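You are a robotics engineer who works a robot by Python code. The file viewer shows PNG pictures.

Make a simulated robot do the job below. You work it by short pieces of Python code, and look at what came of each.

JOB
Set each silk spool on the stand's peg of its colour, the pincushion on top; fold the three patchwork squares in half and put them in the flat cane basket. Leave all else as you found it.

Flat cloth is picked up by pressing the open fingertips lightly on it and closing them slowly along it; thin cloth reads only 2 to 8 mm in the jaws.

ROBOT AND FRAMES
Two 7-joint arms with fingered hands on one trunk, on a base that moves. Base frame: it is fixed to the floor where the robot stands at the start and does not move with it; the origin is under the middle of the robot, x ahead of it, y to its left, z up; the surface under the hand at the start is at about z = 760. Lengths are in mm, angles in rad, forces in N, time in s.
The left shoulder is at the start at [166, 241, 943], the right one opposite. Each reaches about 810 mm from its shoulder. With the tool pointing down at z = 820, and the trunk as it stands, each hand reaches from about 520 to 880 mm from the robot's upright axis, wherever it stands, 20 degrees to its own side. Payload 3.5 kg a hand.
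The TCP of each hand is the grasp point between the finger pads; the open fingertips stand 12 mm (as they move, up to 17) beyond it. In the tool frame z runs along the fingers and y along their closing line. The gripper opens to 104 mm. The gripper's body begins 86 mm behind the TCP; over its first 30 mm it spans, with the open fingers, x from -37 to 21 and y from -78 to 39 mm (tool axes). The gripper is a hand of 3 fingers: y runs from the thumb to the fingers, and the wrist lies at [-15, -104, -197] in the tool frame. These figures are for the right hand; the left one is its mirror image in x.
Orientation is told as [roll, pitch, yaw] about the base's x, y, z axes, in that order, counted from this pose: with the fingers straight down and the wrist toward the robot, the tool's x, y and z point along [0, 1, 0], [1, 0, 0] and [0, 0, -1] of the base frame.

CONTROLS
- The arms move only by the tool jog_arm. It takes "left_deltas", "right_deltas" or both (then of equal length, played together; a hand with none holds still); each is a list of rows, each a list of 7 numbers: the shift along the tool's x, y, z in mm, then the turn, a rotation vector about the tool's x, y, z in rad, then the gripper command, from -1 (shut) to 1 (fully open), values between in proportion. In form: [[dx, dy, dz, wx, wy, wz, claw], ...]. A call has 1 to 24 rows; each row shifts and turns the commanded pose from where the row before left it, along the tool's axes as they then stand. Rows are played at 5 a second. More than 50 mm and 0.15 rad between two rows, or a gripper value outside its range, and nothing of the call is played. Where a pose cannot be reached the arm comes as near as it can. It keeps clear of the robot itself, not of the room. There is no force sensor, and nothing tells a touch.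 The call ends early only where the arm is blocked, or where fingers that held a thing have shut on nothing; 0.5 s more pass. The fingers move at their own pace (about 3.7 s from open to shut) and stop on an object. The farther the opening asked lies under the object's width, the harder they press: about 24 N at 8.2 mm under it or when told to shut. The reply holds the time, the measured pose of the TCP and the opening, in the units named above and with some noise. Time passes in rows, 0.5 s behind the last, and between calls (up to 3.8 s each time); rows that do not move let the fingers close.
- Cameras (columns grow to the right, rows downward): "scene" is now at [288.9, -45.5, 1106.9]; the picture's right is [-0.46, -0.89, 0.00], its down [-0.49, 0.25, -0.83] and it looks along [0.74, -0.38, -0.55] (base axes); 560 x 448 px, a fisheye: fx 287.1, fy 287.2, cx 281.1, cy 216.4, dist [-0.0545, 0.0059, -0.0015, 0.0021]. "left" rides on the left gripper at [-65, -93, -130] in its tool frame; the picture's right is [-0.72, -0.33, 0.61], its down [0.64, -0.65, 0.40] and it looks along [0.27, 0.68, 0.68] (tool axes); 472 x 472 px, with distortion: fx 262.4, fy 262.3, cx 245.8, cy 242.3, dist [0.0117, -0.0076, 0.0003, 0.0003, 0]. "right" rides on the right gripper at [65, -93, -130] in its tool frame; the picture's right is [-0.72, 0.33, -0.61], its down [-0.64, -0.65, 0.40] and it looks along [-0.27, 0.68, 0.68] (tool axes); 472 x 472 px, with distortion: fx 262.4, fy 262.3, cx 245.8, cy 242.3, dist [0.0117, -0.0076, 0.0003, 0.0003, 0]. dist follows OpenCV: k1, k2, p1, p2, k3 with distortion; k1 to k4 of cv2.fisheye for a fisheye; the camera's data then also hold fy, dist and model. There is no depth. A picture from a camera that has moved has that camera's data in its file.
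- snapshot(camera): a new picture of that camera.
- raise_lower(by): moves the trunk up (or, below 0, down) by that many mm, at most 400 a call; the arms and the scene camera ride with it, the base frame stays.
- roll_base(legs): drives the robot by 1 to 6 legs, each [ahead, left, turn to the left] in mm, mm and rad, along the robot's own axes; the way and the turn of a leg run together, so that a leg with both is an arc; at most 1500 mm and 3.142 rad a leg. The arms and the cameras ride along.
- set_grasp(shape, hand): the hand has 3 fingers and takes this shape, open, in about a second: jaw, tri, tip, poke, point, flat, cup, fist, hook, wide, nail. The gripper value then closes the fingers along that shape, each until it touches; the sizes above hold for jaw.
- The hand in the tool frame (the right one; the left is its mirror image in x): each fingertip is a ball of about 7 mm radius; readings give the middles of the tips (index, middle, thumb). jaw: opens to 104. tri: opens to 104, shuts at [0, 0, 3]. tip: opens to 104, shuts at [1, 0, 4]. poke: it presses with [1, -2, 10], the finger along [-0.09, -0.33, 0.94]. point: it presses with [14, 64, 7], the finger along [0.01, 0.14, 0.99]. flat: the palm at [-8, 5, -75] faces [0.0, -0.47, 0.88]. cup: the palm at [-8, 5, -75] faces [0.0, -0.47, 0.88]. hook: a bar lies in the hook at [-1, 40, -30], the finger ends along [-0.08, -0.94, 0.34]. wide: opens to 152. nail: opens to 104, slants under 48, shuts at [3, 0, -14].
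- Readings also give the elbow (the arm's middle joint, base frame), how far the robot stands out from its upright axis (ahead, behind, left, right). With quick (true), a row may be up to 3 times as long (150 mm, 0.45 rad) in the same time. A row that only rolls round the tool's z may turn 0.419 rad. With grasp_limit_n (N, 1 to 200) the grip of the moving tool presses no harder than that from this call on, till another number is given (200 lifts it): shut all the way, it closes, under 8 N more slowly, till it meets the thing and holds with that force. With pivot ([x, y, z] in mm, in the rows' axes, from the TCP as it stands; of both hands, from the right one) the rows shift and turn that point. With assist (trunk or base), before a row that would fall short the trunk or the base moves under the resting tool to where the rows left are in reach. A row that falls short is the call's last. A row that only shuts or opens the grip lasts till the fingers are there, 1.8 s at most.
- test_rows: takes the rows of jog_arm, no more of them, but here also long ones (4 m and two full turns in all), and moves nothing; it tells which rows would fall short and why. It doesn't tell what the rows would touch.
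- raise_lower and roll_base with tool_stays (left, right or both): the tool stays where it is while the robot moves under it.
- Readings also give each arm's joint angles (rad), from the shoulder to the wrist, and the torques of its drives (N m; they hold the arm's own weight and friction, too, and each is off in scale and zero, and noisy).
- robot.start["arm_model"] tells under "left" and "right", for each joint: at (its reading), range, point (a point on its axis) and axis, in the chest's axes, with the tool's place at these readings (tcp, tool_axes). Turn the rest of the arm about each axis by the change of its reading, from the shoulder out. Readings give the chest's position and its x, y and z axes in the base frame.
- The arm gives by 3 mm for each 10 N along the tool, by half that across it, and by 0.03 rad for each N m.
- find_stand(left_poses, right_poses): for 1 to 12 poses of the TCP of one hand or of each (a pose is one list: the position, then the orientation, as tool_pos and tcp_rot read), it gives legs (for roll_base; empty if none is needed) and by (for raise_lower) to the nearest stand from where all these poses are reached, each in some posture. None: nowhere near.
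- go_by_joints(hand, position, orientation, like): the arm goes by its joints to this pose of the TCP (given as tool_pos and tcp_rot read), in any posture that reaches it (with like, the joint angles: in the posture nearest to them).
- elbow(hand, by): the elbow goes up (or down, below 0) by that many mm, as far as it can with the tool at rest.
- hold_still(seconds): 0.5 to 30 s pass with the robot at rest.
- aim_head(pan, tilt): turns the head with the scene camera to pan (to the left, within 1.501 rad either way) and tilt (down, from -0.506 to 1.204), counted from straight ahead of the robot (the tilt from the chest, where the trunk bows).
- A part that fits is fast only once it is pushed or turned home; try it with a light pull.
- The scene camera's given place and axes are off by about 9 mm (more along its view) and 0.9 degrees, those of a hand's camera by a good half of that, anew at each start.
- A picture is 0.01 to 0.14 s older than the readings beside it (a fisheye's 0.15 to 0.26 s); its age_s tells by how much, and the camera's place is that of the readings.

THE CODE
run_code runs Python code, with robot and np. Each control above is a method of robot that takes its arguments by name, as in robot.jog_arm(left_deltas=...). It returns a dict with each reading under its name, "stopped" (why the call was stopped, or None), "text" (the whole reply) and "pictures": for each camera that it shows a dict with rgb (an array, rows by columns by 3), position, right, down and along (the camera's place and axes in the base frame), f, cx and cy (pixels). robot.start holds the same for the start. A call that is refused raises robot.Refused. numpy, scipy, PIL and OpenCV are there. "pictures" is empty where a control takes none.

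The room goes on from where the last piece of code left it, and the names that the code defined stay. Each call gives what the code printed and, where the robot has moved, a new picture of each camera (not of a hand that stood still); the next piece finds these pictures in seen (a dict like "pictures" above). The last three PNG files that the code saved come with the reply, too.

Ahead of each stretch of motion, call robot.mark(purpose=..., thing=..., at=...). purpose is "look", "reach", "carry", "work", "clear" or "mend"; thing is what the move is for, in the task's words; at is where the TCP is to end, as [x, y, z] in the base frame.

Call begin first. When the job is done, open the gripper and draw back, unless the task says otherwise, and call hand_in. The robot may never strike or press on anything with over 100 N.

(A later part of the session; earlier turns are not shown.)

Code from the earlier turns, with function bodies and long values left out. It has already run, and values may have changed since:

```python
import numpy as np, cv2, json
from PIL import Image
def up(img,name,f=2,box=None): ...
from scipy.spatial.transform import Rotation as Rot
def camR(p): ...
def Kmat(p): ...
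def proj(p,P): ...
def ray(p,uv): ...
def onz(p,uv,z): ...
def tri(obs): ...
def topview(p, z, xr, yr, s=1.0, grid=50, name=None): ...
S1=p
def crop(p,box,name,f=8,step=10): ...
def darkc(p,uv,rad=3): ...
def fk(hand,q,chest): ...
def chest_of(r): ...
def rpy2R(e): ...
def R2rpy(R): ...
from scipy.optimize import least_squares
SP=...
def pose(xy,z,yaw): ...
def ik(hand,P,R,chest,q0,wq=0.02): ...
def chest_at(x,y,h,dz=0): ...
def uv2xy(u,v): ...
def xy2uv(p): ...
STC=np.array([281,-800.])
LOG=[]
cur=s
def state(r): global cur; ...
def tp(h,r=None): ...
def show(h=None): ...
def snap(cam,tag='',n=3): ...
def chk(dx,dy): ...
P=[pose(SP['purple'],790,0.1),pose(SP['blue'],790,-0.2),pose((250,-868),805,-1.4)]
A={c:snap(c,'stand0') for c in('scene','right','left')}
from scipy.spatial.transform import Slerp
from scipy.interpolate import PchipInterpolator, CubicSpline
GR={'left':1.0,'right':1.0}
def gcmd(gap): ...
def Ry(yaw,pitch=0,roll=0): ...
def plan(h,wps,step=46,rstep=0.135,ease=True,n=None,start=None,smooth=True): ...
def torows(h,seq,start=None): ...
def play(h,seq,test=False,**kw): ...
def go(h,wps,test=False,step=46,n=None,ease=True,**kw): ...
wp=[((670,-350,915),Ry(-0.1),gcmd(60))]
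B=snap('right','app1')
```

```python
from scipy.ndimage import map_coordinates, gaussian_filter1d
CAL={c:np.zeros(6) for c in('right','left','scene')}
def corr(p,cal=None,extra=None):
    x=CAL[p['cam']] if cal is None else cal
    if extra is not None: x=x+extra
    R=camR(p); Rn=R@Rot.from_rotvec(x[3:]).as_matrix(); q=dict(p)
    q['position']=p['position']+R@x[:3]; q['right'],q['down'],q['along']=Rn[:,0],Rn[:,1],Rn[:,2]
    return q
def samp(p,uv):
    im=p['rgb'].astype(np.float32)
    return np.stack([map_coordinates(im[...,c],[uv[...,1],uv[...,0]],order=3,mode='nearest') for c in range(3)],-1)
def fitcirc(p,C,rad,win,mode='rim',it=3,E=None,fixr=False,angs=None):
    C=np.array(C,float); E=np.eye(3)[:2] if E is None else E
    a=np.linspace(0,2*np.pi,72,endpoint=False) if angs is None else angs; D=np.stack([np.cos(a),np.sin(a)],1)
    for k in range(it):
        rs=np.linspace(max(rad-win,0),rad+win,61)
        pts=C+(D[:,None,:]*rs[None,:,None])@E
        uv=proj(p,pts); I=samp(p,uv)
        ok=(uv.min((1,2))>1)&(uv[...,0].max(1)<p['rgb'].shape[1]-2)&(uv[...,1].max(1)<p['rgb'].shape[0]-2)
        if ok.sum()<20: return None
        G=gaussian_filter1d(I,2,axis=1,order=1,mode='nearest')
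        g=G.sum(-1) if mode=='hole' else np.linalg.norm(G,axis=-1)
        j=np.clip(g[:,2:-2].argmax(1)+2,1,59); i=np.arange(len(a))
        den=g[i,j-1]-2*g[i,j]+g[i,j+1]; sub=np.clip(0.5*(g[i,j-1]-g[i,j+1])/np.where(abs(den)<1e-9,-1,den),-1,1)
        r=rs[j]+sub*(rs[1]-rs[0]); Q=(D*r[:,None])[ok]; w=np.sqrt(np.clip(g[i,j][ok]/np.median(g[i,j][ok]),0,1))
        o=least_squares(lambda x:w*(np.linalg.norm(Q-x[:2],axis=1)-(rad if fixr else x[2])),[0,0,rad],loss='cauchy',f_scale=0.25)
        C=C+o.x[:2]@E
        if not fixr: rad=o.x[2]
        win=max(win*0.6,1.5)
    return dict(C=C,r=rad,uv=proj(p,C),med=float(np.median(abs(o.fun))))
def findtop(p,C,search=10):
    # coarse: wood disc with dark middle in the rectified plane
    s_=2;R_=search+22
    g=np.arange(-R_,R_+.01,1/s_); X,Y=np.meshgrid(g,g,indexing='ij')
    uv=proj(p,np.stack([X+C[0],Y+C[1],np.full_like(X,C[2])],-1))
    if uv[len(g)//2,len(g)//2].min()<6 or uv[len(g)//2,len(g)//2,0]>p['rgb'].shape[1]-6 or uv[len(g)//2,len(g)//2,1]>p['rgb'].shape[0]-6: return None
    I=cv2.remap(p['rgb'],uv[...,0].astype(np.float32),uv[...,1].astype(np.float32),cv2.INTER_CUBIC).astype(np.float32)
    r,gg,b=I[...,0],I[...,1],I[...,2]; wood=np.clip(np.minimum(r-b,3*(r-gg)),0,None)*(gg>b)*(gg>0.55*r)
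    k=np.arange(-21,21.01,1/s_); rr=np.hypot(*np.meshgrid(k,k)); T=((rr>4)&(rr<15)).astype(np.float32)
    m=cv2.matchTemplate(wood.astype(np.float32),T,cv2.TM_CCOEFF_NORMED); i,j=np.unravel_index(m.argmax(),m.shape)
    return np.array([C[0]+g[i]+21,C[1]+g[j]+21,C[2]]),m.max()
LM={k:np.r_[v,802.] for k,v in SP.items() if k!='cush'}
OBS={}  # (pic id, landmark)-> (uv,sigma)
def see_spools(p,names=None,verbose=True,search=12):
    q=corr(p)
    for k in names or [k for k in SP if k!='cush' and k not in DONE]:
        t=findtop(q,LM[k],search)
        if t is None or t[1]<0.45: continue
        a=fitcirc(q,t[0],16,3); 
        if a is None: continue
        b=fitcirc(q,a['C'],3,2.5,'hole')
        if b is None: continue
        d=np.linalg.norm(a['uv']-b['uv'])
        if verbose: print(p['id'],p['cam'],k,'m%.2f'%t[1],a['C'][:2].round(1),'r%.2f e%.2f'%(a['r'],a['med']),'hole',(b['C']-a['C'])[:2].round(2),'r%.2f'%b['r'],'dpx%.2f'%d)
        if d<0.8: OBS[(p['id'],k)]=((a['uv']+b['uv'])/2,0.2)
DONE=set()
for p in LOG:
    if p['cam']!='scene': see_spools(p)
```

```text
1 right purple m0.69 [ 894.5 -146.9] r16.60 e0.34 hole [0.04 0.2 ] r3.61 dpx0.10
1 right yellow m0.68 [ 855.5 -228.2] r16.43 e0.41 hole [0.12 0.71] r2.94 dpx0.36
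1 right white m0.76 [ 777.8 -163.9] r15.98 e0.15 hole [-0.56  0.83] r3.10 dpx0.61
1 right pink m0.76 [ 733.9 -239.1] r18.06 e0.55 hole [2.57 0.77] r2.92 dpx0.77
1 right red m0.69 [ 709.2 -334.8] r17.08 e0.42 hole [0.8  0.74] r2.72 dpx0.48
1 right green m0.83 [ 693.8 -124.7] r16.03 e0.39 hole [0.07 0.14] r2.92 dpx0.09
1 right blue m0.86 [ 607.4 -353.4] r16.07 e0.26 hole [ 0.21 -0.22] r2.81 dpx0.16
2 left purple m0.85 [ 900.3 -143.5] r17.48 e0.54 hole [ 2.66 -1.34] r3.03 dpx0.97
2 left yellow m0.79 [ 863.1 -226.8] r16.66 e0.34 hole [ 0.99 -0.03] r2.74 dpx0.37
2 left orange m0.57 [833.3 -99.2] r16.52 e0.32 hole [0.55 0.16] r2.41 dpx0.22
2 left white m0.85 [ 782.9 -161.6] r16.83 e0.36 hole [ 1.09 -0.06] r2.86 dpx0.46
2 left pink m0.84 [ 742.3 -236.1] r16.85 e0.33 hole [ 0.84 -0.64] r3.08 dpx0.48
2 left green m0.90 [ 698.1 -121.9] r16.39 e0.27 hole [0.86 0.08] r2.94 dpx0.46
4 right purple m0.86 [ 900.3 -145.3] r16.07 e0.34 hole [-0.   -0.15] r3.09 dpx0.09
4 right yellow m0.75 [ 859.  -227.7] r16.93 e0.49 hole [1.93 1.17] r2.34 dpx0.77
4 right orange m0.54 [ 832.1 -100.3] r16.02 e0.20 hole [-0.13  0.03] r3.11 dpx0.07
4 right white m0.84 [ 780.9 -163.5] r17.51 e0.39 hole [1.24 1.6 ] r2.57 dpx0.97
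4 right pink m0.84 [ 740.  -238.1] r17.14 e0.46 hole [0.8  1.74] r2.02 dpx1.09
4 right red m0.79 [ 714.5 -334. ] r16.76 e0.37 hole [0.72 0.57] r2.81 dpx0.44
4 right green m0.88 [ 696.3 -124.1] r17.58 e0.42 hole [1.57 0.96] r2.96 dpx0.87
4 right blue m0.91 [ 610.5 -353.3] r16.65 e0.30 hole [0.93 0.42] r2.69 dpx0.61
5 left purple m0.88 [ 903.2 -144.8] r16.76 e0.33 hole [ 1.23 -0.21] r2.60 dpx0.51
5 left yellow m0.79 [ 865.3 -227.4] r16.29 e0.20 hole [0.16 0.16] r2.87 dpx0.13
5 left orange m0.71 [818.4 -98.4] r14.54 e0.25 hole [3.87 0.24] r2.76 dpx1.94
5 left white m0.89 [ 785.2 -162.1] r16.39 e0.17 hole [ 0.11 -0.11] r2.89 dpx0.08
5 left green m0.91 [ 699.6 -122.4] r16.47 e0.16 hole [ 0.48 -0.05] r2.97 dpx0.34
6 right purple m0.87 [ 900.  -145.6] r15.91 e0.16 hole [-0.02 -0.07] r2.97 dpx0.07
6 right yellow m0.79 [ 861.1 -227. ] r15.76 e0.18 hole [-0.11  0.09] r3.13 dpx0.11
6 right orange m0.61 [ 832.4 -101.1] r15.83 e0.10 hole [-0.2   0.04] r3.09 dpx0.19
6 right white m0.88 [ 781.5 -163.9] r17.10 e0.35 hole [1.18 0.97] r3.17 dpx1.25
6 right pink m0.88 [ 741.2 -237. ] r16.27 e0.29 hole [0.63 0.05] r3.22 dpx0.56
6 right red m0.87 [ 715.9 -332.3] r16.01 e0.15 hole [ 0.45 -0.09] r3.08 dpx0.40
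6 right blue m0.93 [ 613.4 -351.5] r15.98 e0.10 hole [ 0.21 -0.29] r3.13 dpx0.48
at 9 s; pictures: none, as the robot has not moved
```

```python
def far_angs(p,C,half=1.75):
    d=np.array(C)[:2]-p['position'][:2]; a=np.arctan2(d[1],d[0]); return a+np.linspace(-half,half,60)
def see_spools(p,names=None,verbose=True,search=12):
    q=corr(p); out={}
    for k in names or [k for k in SP if k!='cush' and k not in DONE]:
        t=findtop(q,LM[k],search)
        if t is None or t[1]<0.45: continue
        a=fitcirc(q,t[0],16,3,fixr=True,angs=far_angs(q,t[0]))
        if a is None: continue
        b=fitcirc(q,a['C'],3,2.5,'hole')
        if b is None: continue
        d=np.linalg.norm(a['uv']-b['uv'])
        if verbose: print(p['id'],p['cam'],k,'m%.2f'%t[1],a['C'][:2].round(1),'e%.2f'%(a['med']),'hole',(b['C']-a['C'])[:2].round(2),'r%.2f'%b['r'],'dpx%.2f'%d)
        OBS.pop((p['id'],k),None)
        if d<0.8 and 2.4<b['r']<3.7: OBS[(p['id'],k)]=(0.3*a['uv']+0.7*b['uv'],0.2); out[k]=b['C']
    return out
OBS={}
for p in LOG:
    if p['cam']!='scene': see_spools(p,verbose=p['id']==6)
PERT={}
def BA(verbose=True,samez=None,extra=None,sp=0.35,sr=0.0008):
    names=sorted({k for _,k in OBS}); pics=sorted({i for i,_ in OBS}); cams=['right','left','scene']
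    byp={i:[(names.index(k),OBS[(i,k)]) for (j,k) in OBS if j==i] for i in pics}
    x0=np.r_[np.concatenate([CAL[c] for c in cams]),np.concatenate([LM[k] for k in names]),np.concatenate([PERT.get(i,np.zeros(6)) for i in pics])]
    L0=np.array([LM[k] for k in names]); nl=len(names)
    def f(x,det=False):
        cal=dict(zip(cams,x[:18].reshape(3,6))); L=x[18:18+3*nl].reshape(-1,3); pe=x[18+3*nl:].reshape(-1,6); res=[];D=[]
        for n,i in enumerate(pics):
            q=corr(LOG[i],cal[LOG[i]['cam']],pe[n]); o=byp[i]
            e=proj(q,L[[a for a,_ in o]])-np.array([b[0] for _,b in o]); D.append(e)
            res.append((e/np.array([b[1] for _,b in o])[:,None]).ravel())
            k=LOG[i].get('wpose',1); res.append(pe[n]/np.array([sp]*3+[sr]*3)/k)
        for c in cams: res.append(cal[c]/(np.array([3,3,3,.006,.006,.006])*(1.8 if c=='scene' else 1)))
        res.append(((L-L0)/100).ravel())
        Ld=dict(zip(names,L))
        for grp in(samez or []):
            z=np.array([Ld[k][2] for k in grp if k in Ld])
            if len(z): res.append((z-z.mean())/0.1)
        if extra: res.append(extra(Ld))
        if det: return D
        return np.concatenate(res)
    o=least_squares(f,x0,loss='soft_l1',f_scale=2.0,x_scale='jac',max_nfev=25); x=o.x
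    cov=np.linalg.pinv(o.jac.T@o.jac); sd=np.sqrt(np.diag(cov))
    for n,c in enumerate(cams): CAL[c]=x[6*n:6*n+6]
    for n,k in enumerate(names): LM[k]=x[18+3*n:21+3*n]
    for n,i in enumerate(pics): PERT[i]=x[18+3*nl+6*n:][:6]
    if verbose:
        for n,c in enumerate(cams): print(c,CAL[c][:3].round(2),(CAL[c][3:]*1000).round(1),'sd',sd[6*n:6*n+3].round(2),(sd[6*n+3:6*n+6]*1000).round(1))
        for n,k in enumerate(names): print(k,LM[k].round(2),sd[18+3*n:21+3*n].round(2))
        for i,e in zip(pics,f(x,True)): print(' pic',i,LOG[i]['cam'],len(e),'rms %.2f max %.2f'%(np.sqrt((e**2).mean()),abs(e).max()),PERT[i][:3].round(2),(PERT[i][3:]*1000).round(1))
SPN=[k for k in SP if k!='cush']
BA(samez=[SPN])
```

```text
6 right purple m0.87 [ 899.9 -145.7] e0.12 hole [ 0.08 -0.03] r2.97 dpx0.06
6 right yellow m0.79 [ 860.7 -227.1] e0.11 hole [0.23 0.18] r3.13 dpx0.19
6 right orange m0.61 [ 832.2 -101.2] e0.11 hole [-0.01  0.14] r3.09 dpx0.19
6 right white m0.88 [ 782.6 -163. ] e0.16 hole [0.08 0.1 ] r3.17 dpx0.11
6 right pink m0.88 [ 741.7 -237. ] e0.08 hole [0.2  0.05] r3.22 dpx0.18
6 right red m0.87 [ 716.  -332.3] e0.11 hole [ 0.38 -0.12] r3.08 dpx0.35
6 right blue m0.93 [ 613.5 -351.5] e0.07 hole [ 0.13 -0.28] r3.13 dpx0.39
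right [-0.18 -0.42 -1.71] [-1.2  3.  -2.9] sd [2.33 2.33 2.22] [1.6 2.1 1.9]
left [ 0.9  -0.05  0.88] [-3.  -1.9  1.7] sd [2.39 2.36 2.32] [3.  3.7 2.9]
scene [ 0.  0. -0.] [-0.  0. -0.] sd [5.4 5.4 5.4] [10.8 10.8 10.8]
blue [ 613.48 -353.51  797.88] [2.29 2.25 2.41]
green [ 700.22 -121.04  797.87] [2.37 2.37 2.41]
orange [835.86 -97.87 797.88] [2.51 2.45 2.42]
pink [ 744.37 -236.16  797.87] [2.35 2.31 2.41]
purple [ 905.16 -143.29  797.88] [2.6  2.43 2.42]
red [ 718.48 -333.72  797.88] [2.32 2.26 2.41]
white [ 785.66 -160.64  797.89] [2.41 2.36 2.42]
yellow [ 865.9  -225.88  797.88] [2.51 2.36 2.42]
 pic 1 right 7 rms 0.09 max 0.20 [-0.06 -0.08  0.01] [0.  0.1 0.3]
 pic 2 left 6 rms 0.05 max 0.08 [-0.01 -0.07 -0.02] [ 0.1 -0.1 -0.2]
 pic 4 right 6 rms 0.08 max 0.14 [ 0.08  0.17 -0.03] [-0.1  0.  -0.1]
 pic 5 left 4 rms 0.05 max 0.07 [0.02 0.07 0.04] [-0.2  0.   0.2]
 pic 6 right 7 rms 0.06 max 0.15 [-0.02 -0.09 -0.  ] [ 0.1 -0.1 -0.2]
at 9 s; pictures: none, as the robot has not moved
```

```python
def tcp_for(obj,R,off): return np.array(obj,float)-R@np.array(off,float)
R=Ry(-0.15); G=tcp_for(LM['red'],R,[-2,0.5,-12])
print(G)
go('right',[(G+[-6,-2,50],R),(G,R)],step=40); show('right')
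B=snap('right','pre red'); see_spools(B)
up(B['rgb'],'a.png',2.5)
```

```text
[ 718.28615857 -331.66867197  785.87626505]
right 5 rows -> [ 718.5 -330.9  786.5] err [0.2 0.8 0.6] [ 0.002 -0.007  0.003] gap 59.2
right [718.5, -330.9, 786.5] [0.003, -0.007, -0.147] gap 59.2 tips [[5.8, 36.4, 4.0], [-10.4, 37.2, 4.3], [-0.2, -37.7, 2.2]] 
  q [-0.876, 2.135, 0.84, 2.018, 0.88, -0.929, 1.461] elbow [436.0, -516.0, 1099.0] tau [11.7, 2.81, 4.95, -0.91, -0.31, 0.06, 0.15]
chest [244.0, -32.0, 1051.2] base [139.7, -30.1, 0.004] t 10.7
7 right yellow m0.77 [ 865.9 -226.3] e0.10 hole [-0.61  0.12] r3.33 dpx0.40
7 right white m0.78 [ 785.5 -161. ] e0.08 hole [-0.02  0.  ] r3.36 dpx0.03
7 right pink m0.84 [ 744.2 -236.4] e0.06 hole [ 0.   -0.02] r3.39 dpx0.05
7 right red m0.83 [ 718.3 -333.8] e0.18 hole [-0.04 -0.18] r3.31 dpx0.28
at 11 s; pictures: scene, right, a.png
```

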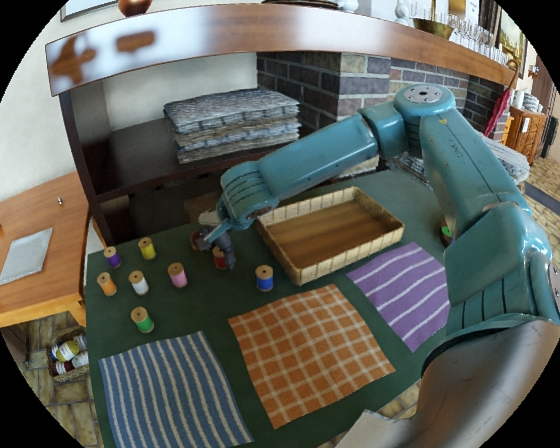

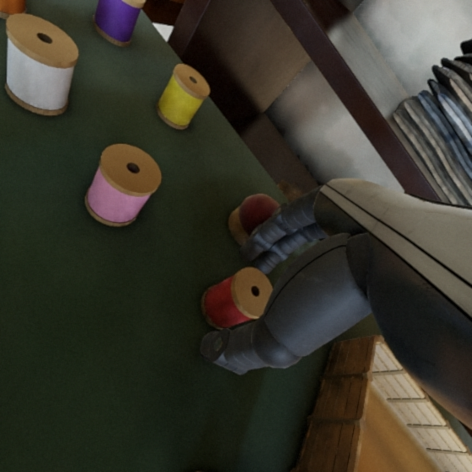

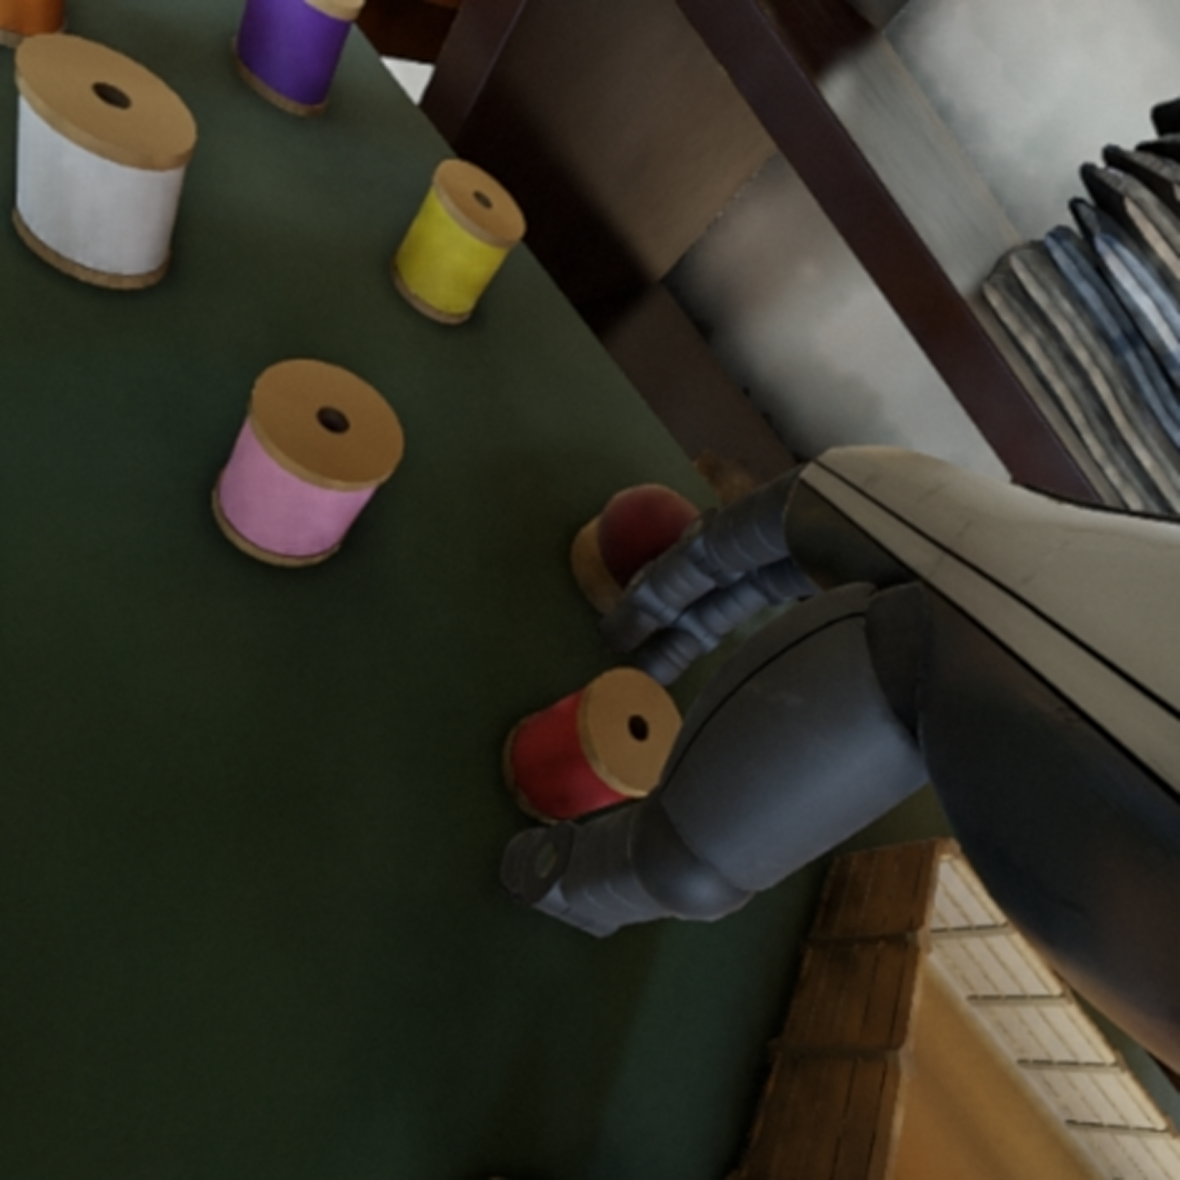

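```python
BA(samez=[SPN],verbose=False); print(CAL['right'].round(4),LM['red'])
def circ(C,r,E=None,n=60):
    a=np.linspace(0,2*np.pi,n); E=np.eye(3)[:2] if E is None else E
    return np.array(C)+np.stack([np.cos(a),np.sin(a)],1)*r@E
def ball(q,C,r):
    d=np.array(C)-q['position'];d/=np.linalg.norm(d); e1=np.cross(d,[0,0,1.]);e1/=np.linalg.norm(e1); return circ(C,r,np.stack([e1,np.cross(d,e1)]))
def overlay(p,curves,box,name,f=6,gain=1.0,q=None):
    q=q or corr(p); pp=dict(p); pp['rgb']=(255*np.clip(p['rgb']/255.*gain,0,1)**0.8).astype(np.uint8)
    im=crop(pp,box,None,f,step=20 if f<8 else 10)
    cols=[(0,255,0),(255,0,255),(0,255,255),(255,255,0)]
    for n,c in enumerate(curves):
        uv=(proj(q,np.array(c))-box[:2]+.5)*f-.5
        cv2.polylines(im,[np.round(uv*16).astype(np.int32)],False,cols[n%4],1,cv2.LINE_AA,4)
    if name: Image.fromarray(im).save(name)
    return im
q=corr(B); P,R=tp('right')
tips=[P+R@t for t in np.array(cur['right_fingertips'])]
overlay(B,[ball(q,t,7) for t in tips]+[circ(LM['red'],16),circ(LM['red']-[0,0,42],16)],(180,220,320,380),'a.png',7,1.6)
for k in('pink','white','yellow'):
    for hgt in(38,40,42):
        C=LM[k]-[0,0,hgt]; a=fitcirc(q,C,16,2,fixr=True,angs=far_angs(q,C,1.2)+np.pi); print(k,hgt,(a['C']-C).round(2),round(a['med'],2))
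```

```text
[-4.0440e-01 -4.0920e-01 -1.9635e+00 -1.5000e-03  3.3000e-03 -3.0000e-03] [ 718.18047111 -333.71948039  797.8889945 ]
pink 38 [2.03 0.51 0.  ] 0.1
pink 40 [-0.29 -0.05  0.  ] 0.05
pink 42 [0.86 0.12 0.  ] 0.06
white 38 [-1.96 -1.04  0.  ] 0.08
white 40 [-0.27 -0.01  0.  ] 0.07
white 42 [1.43 1.01 0.  ] 0.06
yellow 38 [-3.07 -0.32  0.  ] 0.12
yellow 40 [-0.39 -0.07  0.  ] 0.09
yellow 42 [2.3 0.2 0. ] 0.08
at 11 s; pictures: a.png
```

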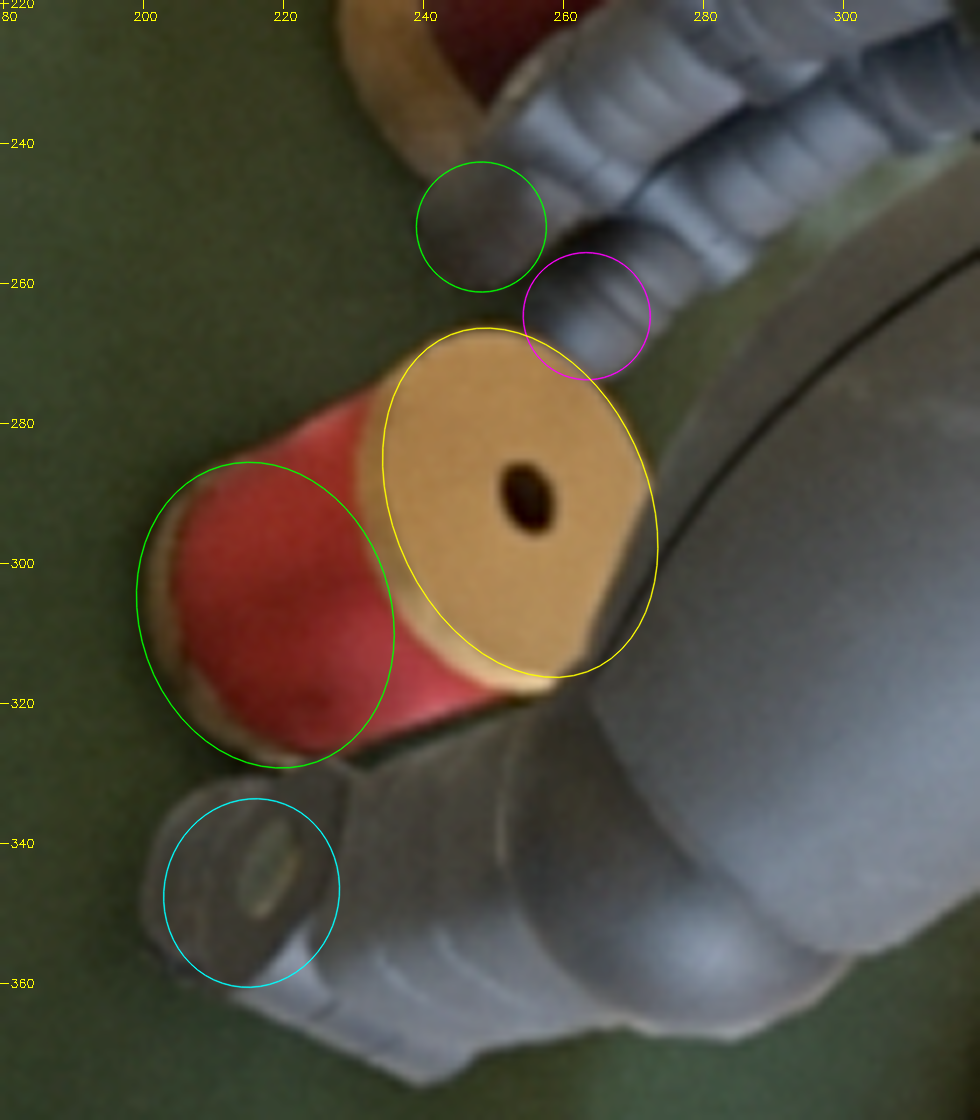

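```python
def grip(h,g,n=1,**kw):
    r=state(robot.jog_arm(**{h+'_deltas':[[0,0,0,0,0,0,g]]*n},**kw)); GR[h]=g; return r
r=grip('right',-1,grasp_limit_n=10); show('right')
B2=snap('right','held red on table')
q=corr(B2); P,R=tp('right')
tips=[P+R@t for t in np.array(cur['right_fingertips'])]
overlay(B2,[ball(q,t,7) for t in tips]+[circ(LM['red'],16),circ(LM['red']-[0,0,40],16)],(180,220,320,380),'a.png',7,1.6);
```

```text
right [718.7, -330.9, 786.4] [0.003, -0.007, -0.147] gap 23.5 tips [[5.7, 14.7, 3.2], [-11.2, 18.1, 4.8], [0.5, -20.9, 1.8]] 
  q [-0.876, 2.135, 0.84, 2.018, 0.88, -0.929, 1.461] elbow [436.0, -516.0, 1099.0] tau [11.49, 3.32, 5.0, -1.35, -0.27, 0.18, 0.11]
chest [244.1, -32.0, 1051.2] base [139.7, -30.1, 0.004] t 12.8
at 13 s; pictures: scene, right, a.png
```

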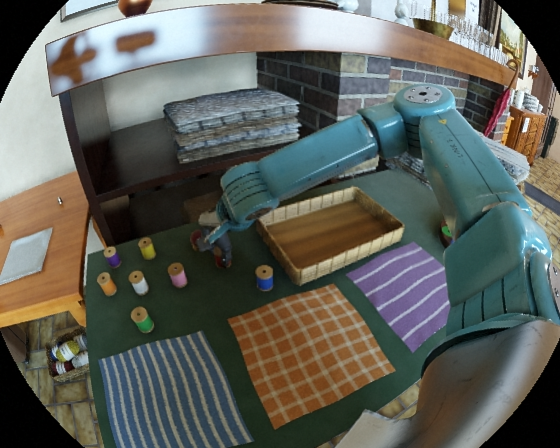

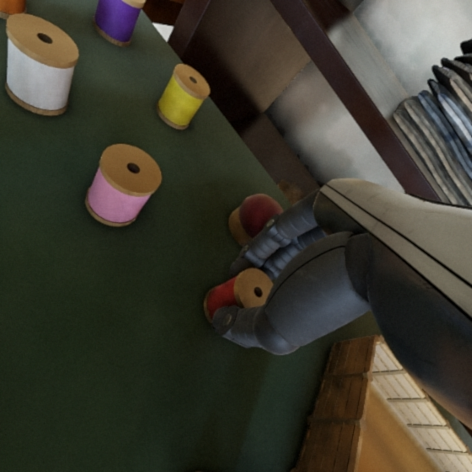

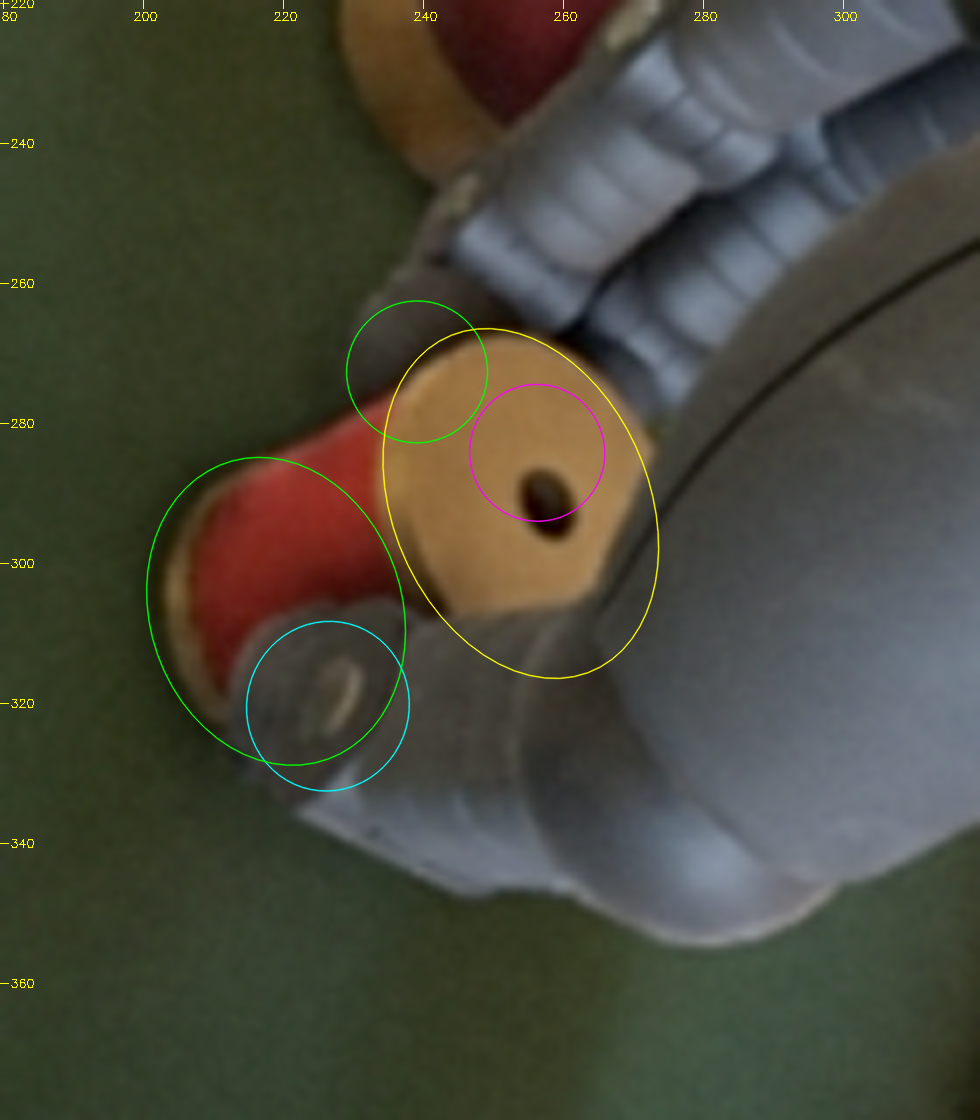

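```python
# stand guess
PEGN=['blue','purple','pink','white','red','orange','yellow','green']
a0=np.arctan2(307-281,0) # placeholder
ang={k:np.radians(68+45*i) for i,k in enumerate(PEGN)}
PG={k:np.r_[STC+72*np.array([np.cos(a),np.sin(a)]),778] for k,a in ang.items()}
print({k:v.round() for k,v in PG.items()})
rr=ray(S1,(379,196))[0]; t=(STC[1]-S1['position'][1])/rr[1]; print('post top',S1['position']+t*rr)
rr=ray(S1,(384.3,224.5))[0]; t=(-738-S1['position'][1])/rr[1]; print('peg top',S1['position']+t*rr)
def campose(P,R,ref=B2,h='right'):
    P0,Rr=tp(h,ref['r']); q=corr(ref); T=R@Rr.T; o=dict(q)
    o['position']=P+T@(q['position']-P0)
    for k in('right','down','along'): o[k]=T@q[k]
    return o
def simview(P,R):
    q=campose(np.array(P,float),R); im=B2['rgb'].copy()
    for k,v in PG.items():
        c=proj(q,circ(v,20)); cv2.polylines(im,[c.astype(np.int32)],True,(255,255,0),1)
        c=proj(q,np.array([v,v+[0,0,30]])); cv2.polylines(im,[c.astype(np.int32)],True,(255,0,0),1)
    c=proj(q,np.array([np.r_[STC,778],np.r_[STC,862]])); cv2.polylines(im,[c.astype(np.int32)],True,(0,255,255),2)
    return im
ims=[simview(*x) for x in[((470,-700,900),Ry(-0.9)),((400,-800,910),Ry(-1.0)),((330,-860,910),Ry(-1.15)),((254,-866,920),Ry(-1.3)),((254,-866,850),Ry(-1.3)),((254,-866,850),Ry(-1.6))]]
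Image.fromarray(np.vstack([np.hstack(ims[:3]),np.hstack(ims[3:])])).save('a.png')
```

```text
{'blue': array([ 308., -733.,  778.]), 'purple': array([ 253., -734.,  778.]), 'pink': array([ 214., -773.,  778.]), 'white': array([ 215., -828.,  778.]), 'red': array([ 254., -867.,  778.]), 'orange': array([ 309., -866.,  778.]), 'yellow': array([ 348., -827.,  778.]), 'green': array([ 347., -772.,  778.])}
post top [ 279.7552808  -800.          858.97158454]
peg top [ 252.60375719 -738.          811.10530861]
at 13 s; pictures: a.png
```

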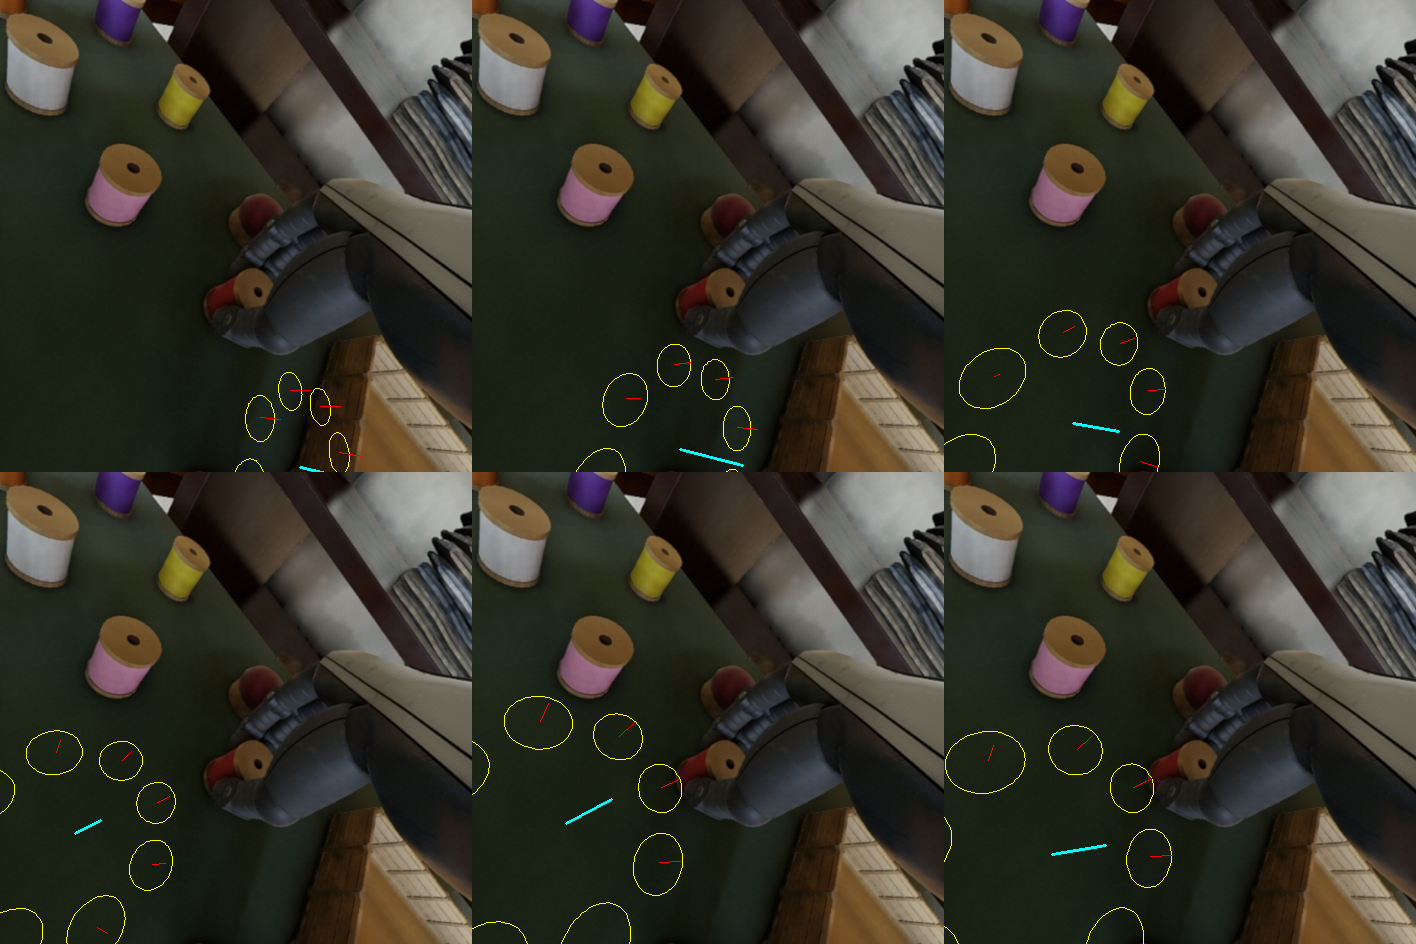

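```python
robot.mark(purpose="carry",thing="red silk spool to the red peg",at=[254,-866,806])
P,R=tp('right')
wp=[(P+[-3,-3,45],R),((660,-440,885),Ry(-0.4)),((540,-640,895),Ry(-0.75)),((395,-785,895),Ry(-1.05))]
go('right',wp,test=True)
go('right',wp); show('right')
C1=snap('right','stand view 1')
up(C1['rgb'],'a.png',2.5)
```

```text
15 every row is in reach
right fingertips at the last pose, as now bent (base frame): [[406.0, -794.0, 893.0], [393.0, -805.0, 892.0], [384.0, -765.0, 893.0]]
right 15 rows -> [ 393.4 -784.7  895.3] err [-1.6  0.3  0.3] [ 0.004  0.    -0.006] gap 23.5
right [393.4, -784.7, 895.3] [0.002, 0.004, -1.056] gap 23.5 tips [[7.0, 15.2, 2.9], [-11.2, 18.1, 4.8], [0.5, -20.9, 1.8]] 
  q [-0.422, 0.967, 1.513, 1.646, 0.845, -1.623, 0.284] elbow [169.0, -537.0, 932.0] tau [-1.15, 13.46, 3.85, 3.03, -0.05, 0.78, 0.16]
chest [244.1, -32.0, 1051.2] base [139.7, -30.1, 0.004] t 16.3
at 16 s; pictures: scene, right, a.png
```

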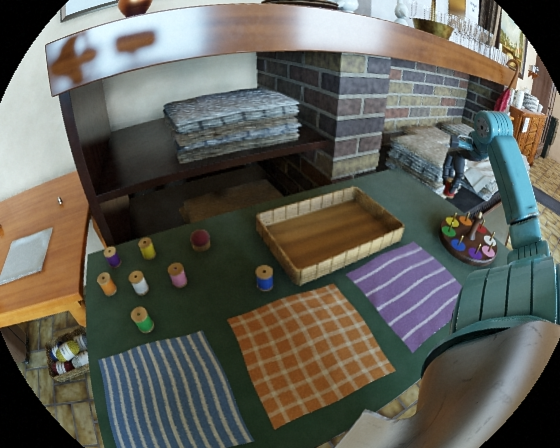

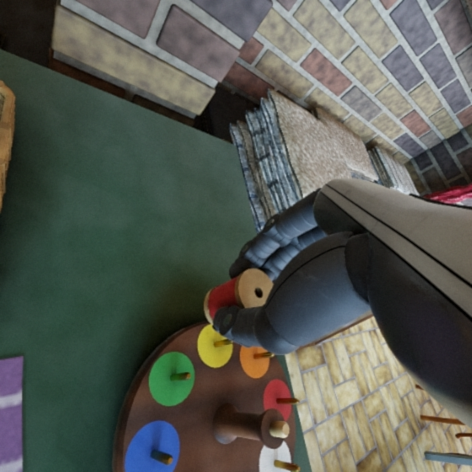

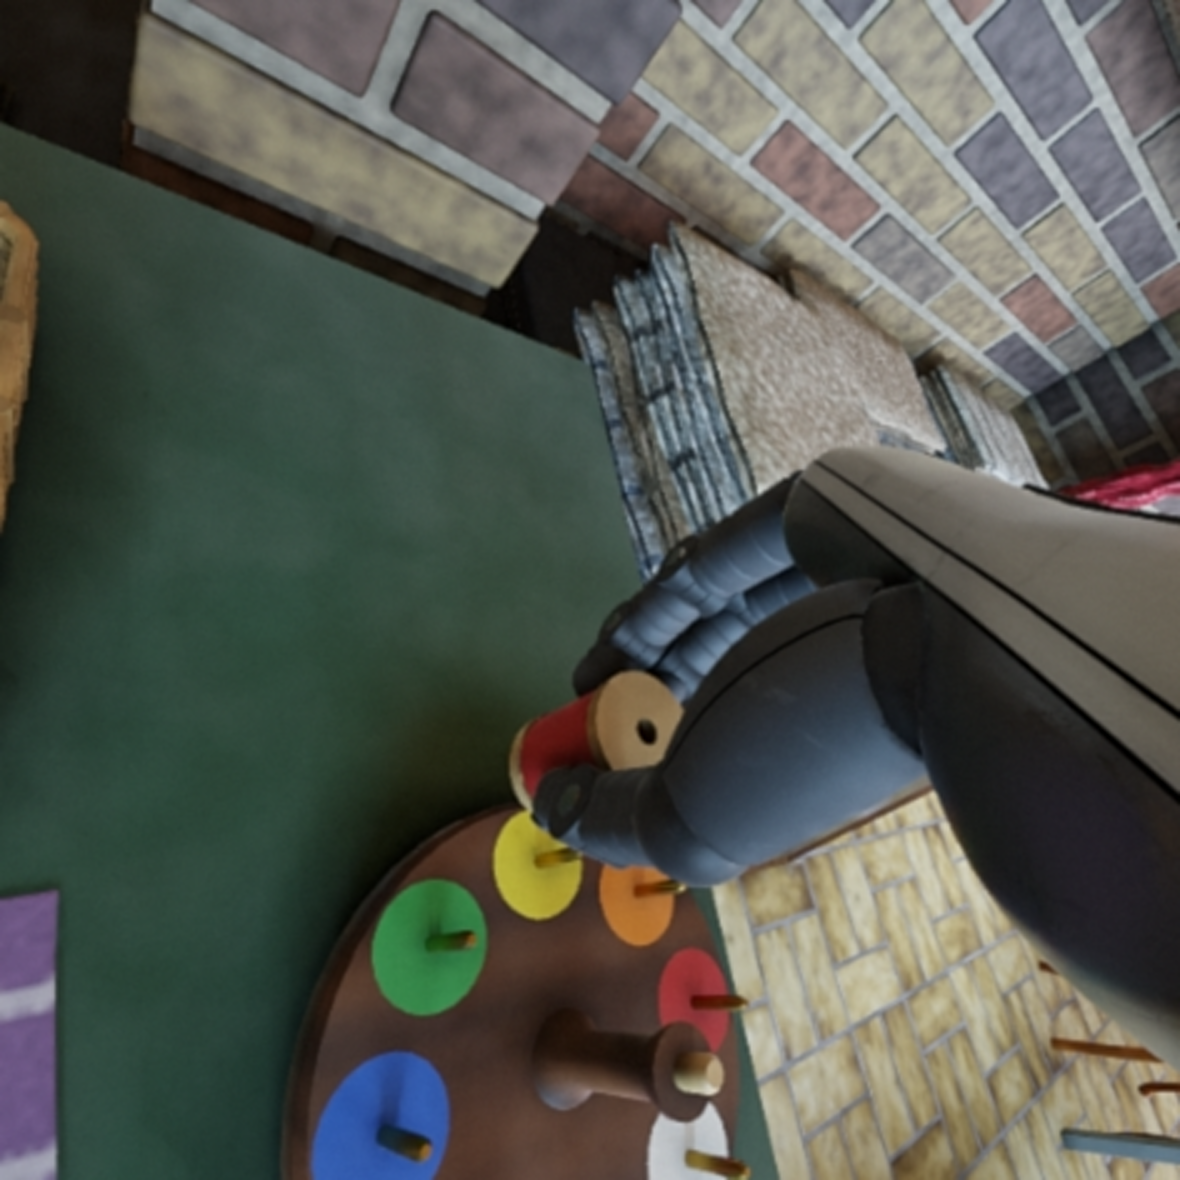

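```python
q=corr(C1)
px={'green':(172,379),'yellow':(215,345.5),'orange':(254.5,357),'red':(277.5,401),'blue':(152.5,454),'white':(275.5,463)}
for z in(772,776,780):
    D={k:onz(q,v,z) for k,v in px.items()}
    print(z,{k:v[:2].round(1) for k,v in D.items()},np.linalg.norm(D['blue']-D['red'])/2)
topview(q,776,(170,400),(-910,-680),4,grid=20,name='a.png')
crop(C1,(110,310,320,472),'b.png',6);
```

```text
772 {'green': array([ 349. , -771.4]), 'yellow': array([ 350.1, -826.4]), 'orange': array([ 312.3, -866.4]), 'red': array([ 257.3, -867.7]), 'blue': array([ 310.8, -733.5]), 'white': array([ 217.7, -830. ])} 72.2409049557222
776 {'green': array([ 349.8, -769.8]), 'yellow': array([ 350.9, -823.9]), 'orange': array([ 313.7, -863.4]), 'red': array([ 259.6, -864.6]), 'blue': array([ 312.3, -732.5]), 'white': array([ 220.6, -827.5])} 71.10928774496719
780 {'green': array([ 350.7, -768.2]), 'yellow': array([ 351.8, -821.5]), 'orange': array([ 315.1, -860.3]), 'red': array([ 261.9, -861.5]), 'blue': array([ 313.7, -731.6]), 'white': array([ 223.5, -825. ])} 69.97767053421222
at 16 s; pictures: a.png, b.png
```

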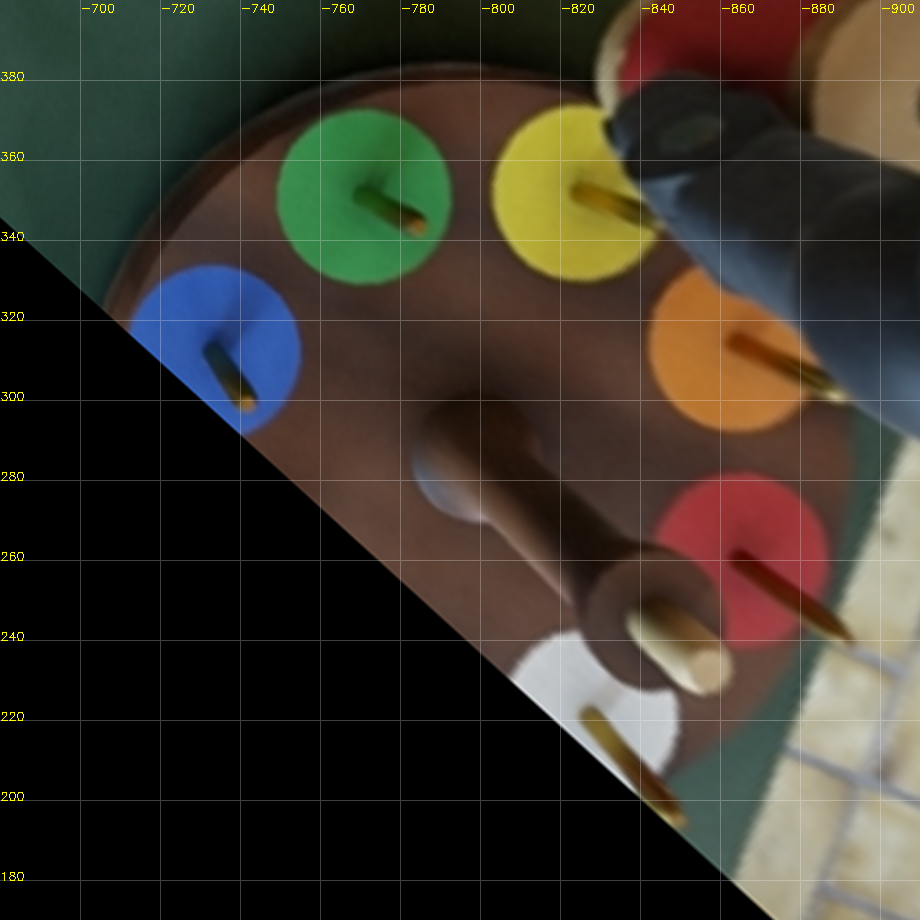

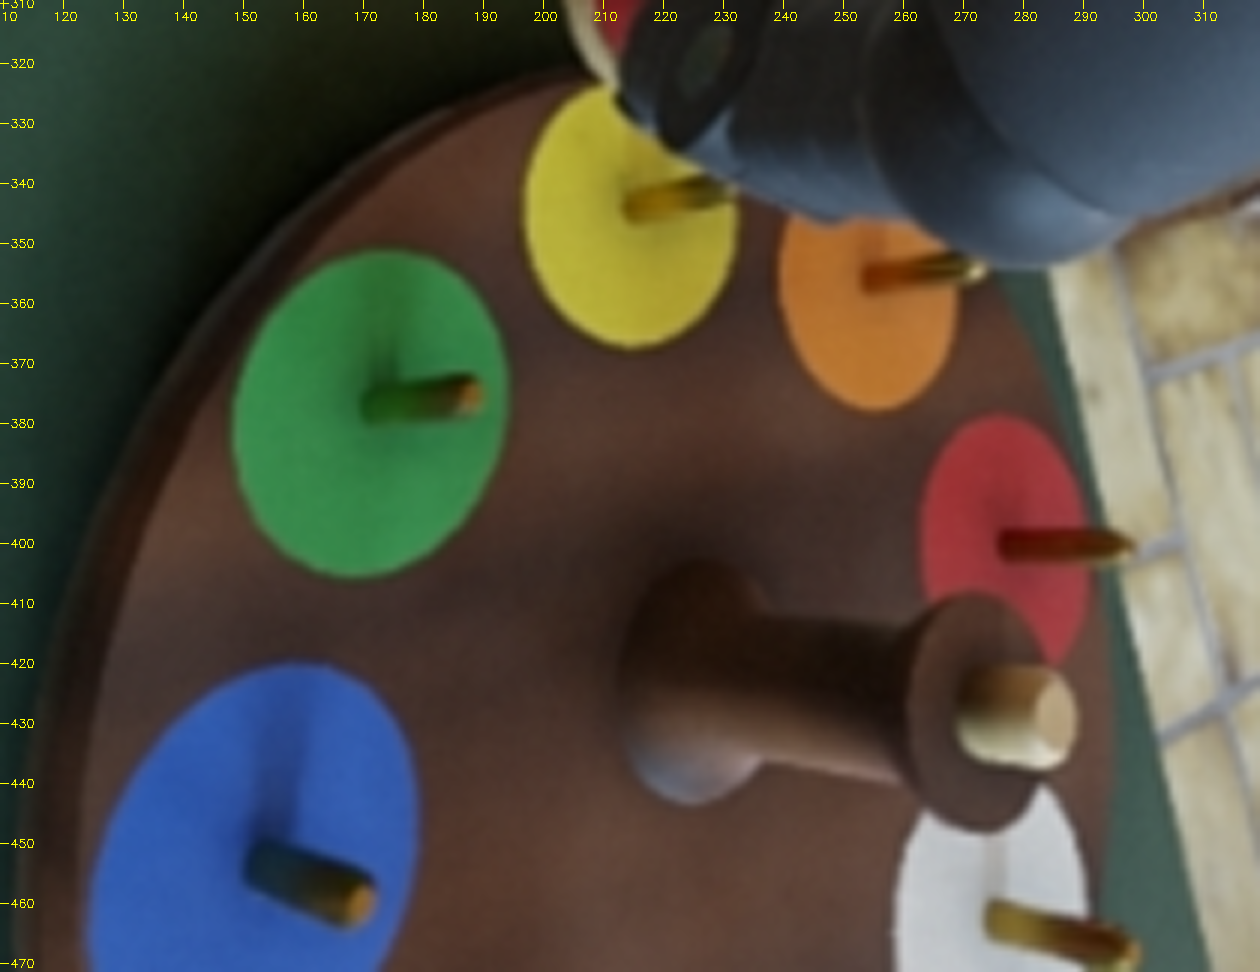

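```python
ZD=773.
for k,v in px.items(): LM['d_'+k]=onz(q,v,ZD)
c=(LM['d_blue']+LM['d_red'])/2
LM['d_purple']=2*c-LM['d_orange']; LM['d_pink']=2*c-LM['d_yellow']
def see_discs(p,names=None,win=4,verbose=True,r=22.,fixr=False):
    q=corr(p)
    for k in names or PEGN:
        if k in DONE and names is None: continue
        a=fitcirc(q,LM['d_'+k],r,win,it=4,fixr=fixr)
        if a is None: continue
        if verbose: print(p['id'],k,a['C'].round(2),'r%.2f e%.2f'%(a['r'],a['med']),(a['C']-LM['d_'+k])[:2].round(2))
        if a['med']<0.25: OBS[(p['id'],'d_'+k)]=(a['uv'],0.15 if a['med']<0.12 else 0.3)
see_discs(C1)
DONE.add('red')
wp=[((320,-852,890),Ry(-1.15)),((259,-866,854),Ry(-1.2))]
go('right',wp,step=40); show('right')
C2=snap('right','hover red')
see_discs(C2,PEGN)
up(C2['rgb'],'a.png',2.5)
```

```text
9 blue [ 310.85 -733.93  773.  ] r22.07 e0.06 [-0.31 -0.67]
9 white [ 218.43 -829.02  773.  ] r22.40 e0.18 [0.01 0.33]
9 red [ 258.17 -867.36  773.  ] r22.08 e0.17 [ 0.32 -0.42]
9 orange [ 313.   -866.27  773.  ] r22.03 e0.16 [ 0.36 -0.6 ]
9 yellow [ 351.18 -826.89  773.  ] r22.12 e0.12 [ 0.87 -1.13]
9 green [ 350.26 -772.07  773.  ] r22.04 e0.06 [ 1.08 -1.07]
right 6 rows -> [ 259.8 -865.9  855.1] err [0.8 0.1 1.1] [-0.007 -0.001  0.006] gap 22.0
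right [259.8, -865.9, 855.1] [-0.002, -0.007, -1.194] gap 22.0 tips [[5.9, 14.5, 3.9], [-11.2, 17.0, 4.0], [0.5, -20.9, 1.8]] 
  q [-0.482, 0.906, 1.73, 1.253, 0.792, -1.438, -0.051] elbow [147.0, -527.0, 932.0] tau [-3.36, 12.85, 3.14, 4.45, 0.11, 0.76, 0.18]
chest [243.7, -32.1, 1052.0] base [139.8, -30.1, 0.004] t 17.9
10 pink [ 219.95 -772.78  773.  ] r22.07 e0.04 [1.25 1.68]
10 white [ 220.87 -827.74  773.  ] r22.11 e0.06 [2.46 1.61]
10 red [ 260.37 -865.91  773.  ] r22.07 e0.06 [2.52 1.04]
10 orange [ 315.25 -865.02  773.  ] r22.03 e0.05 [2.61 0.65]
10 yellow [ 353.36 -825.58  773.  ] r22.07 e0.05 [3.05 0.18]
10 green [ 352.45 -770.49  773.  ] r22.19 e0.05 [3.27 0.5 ]
at 18 s; pictures: scene, right, a.png
```

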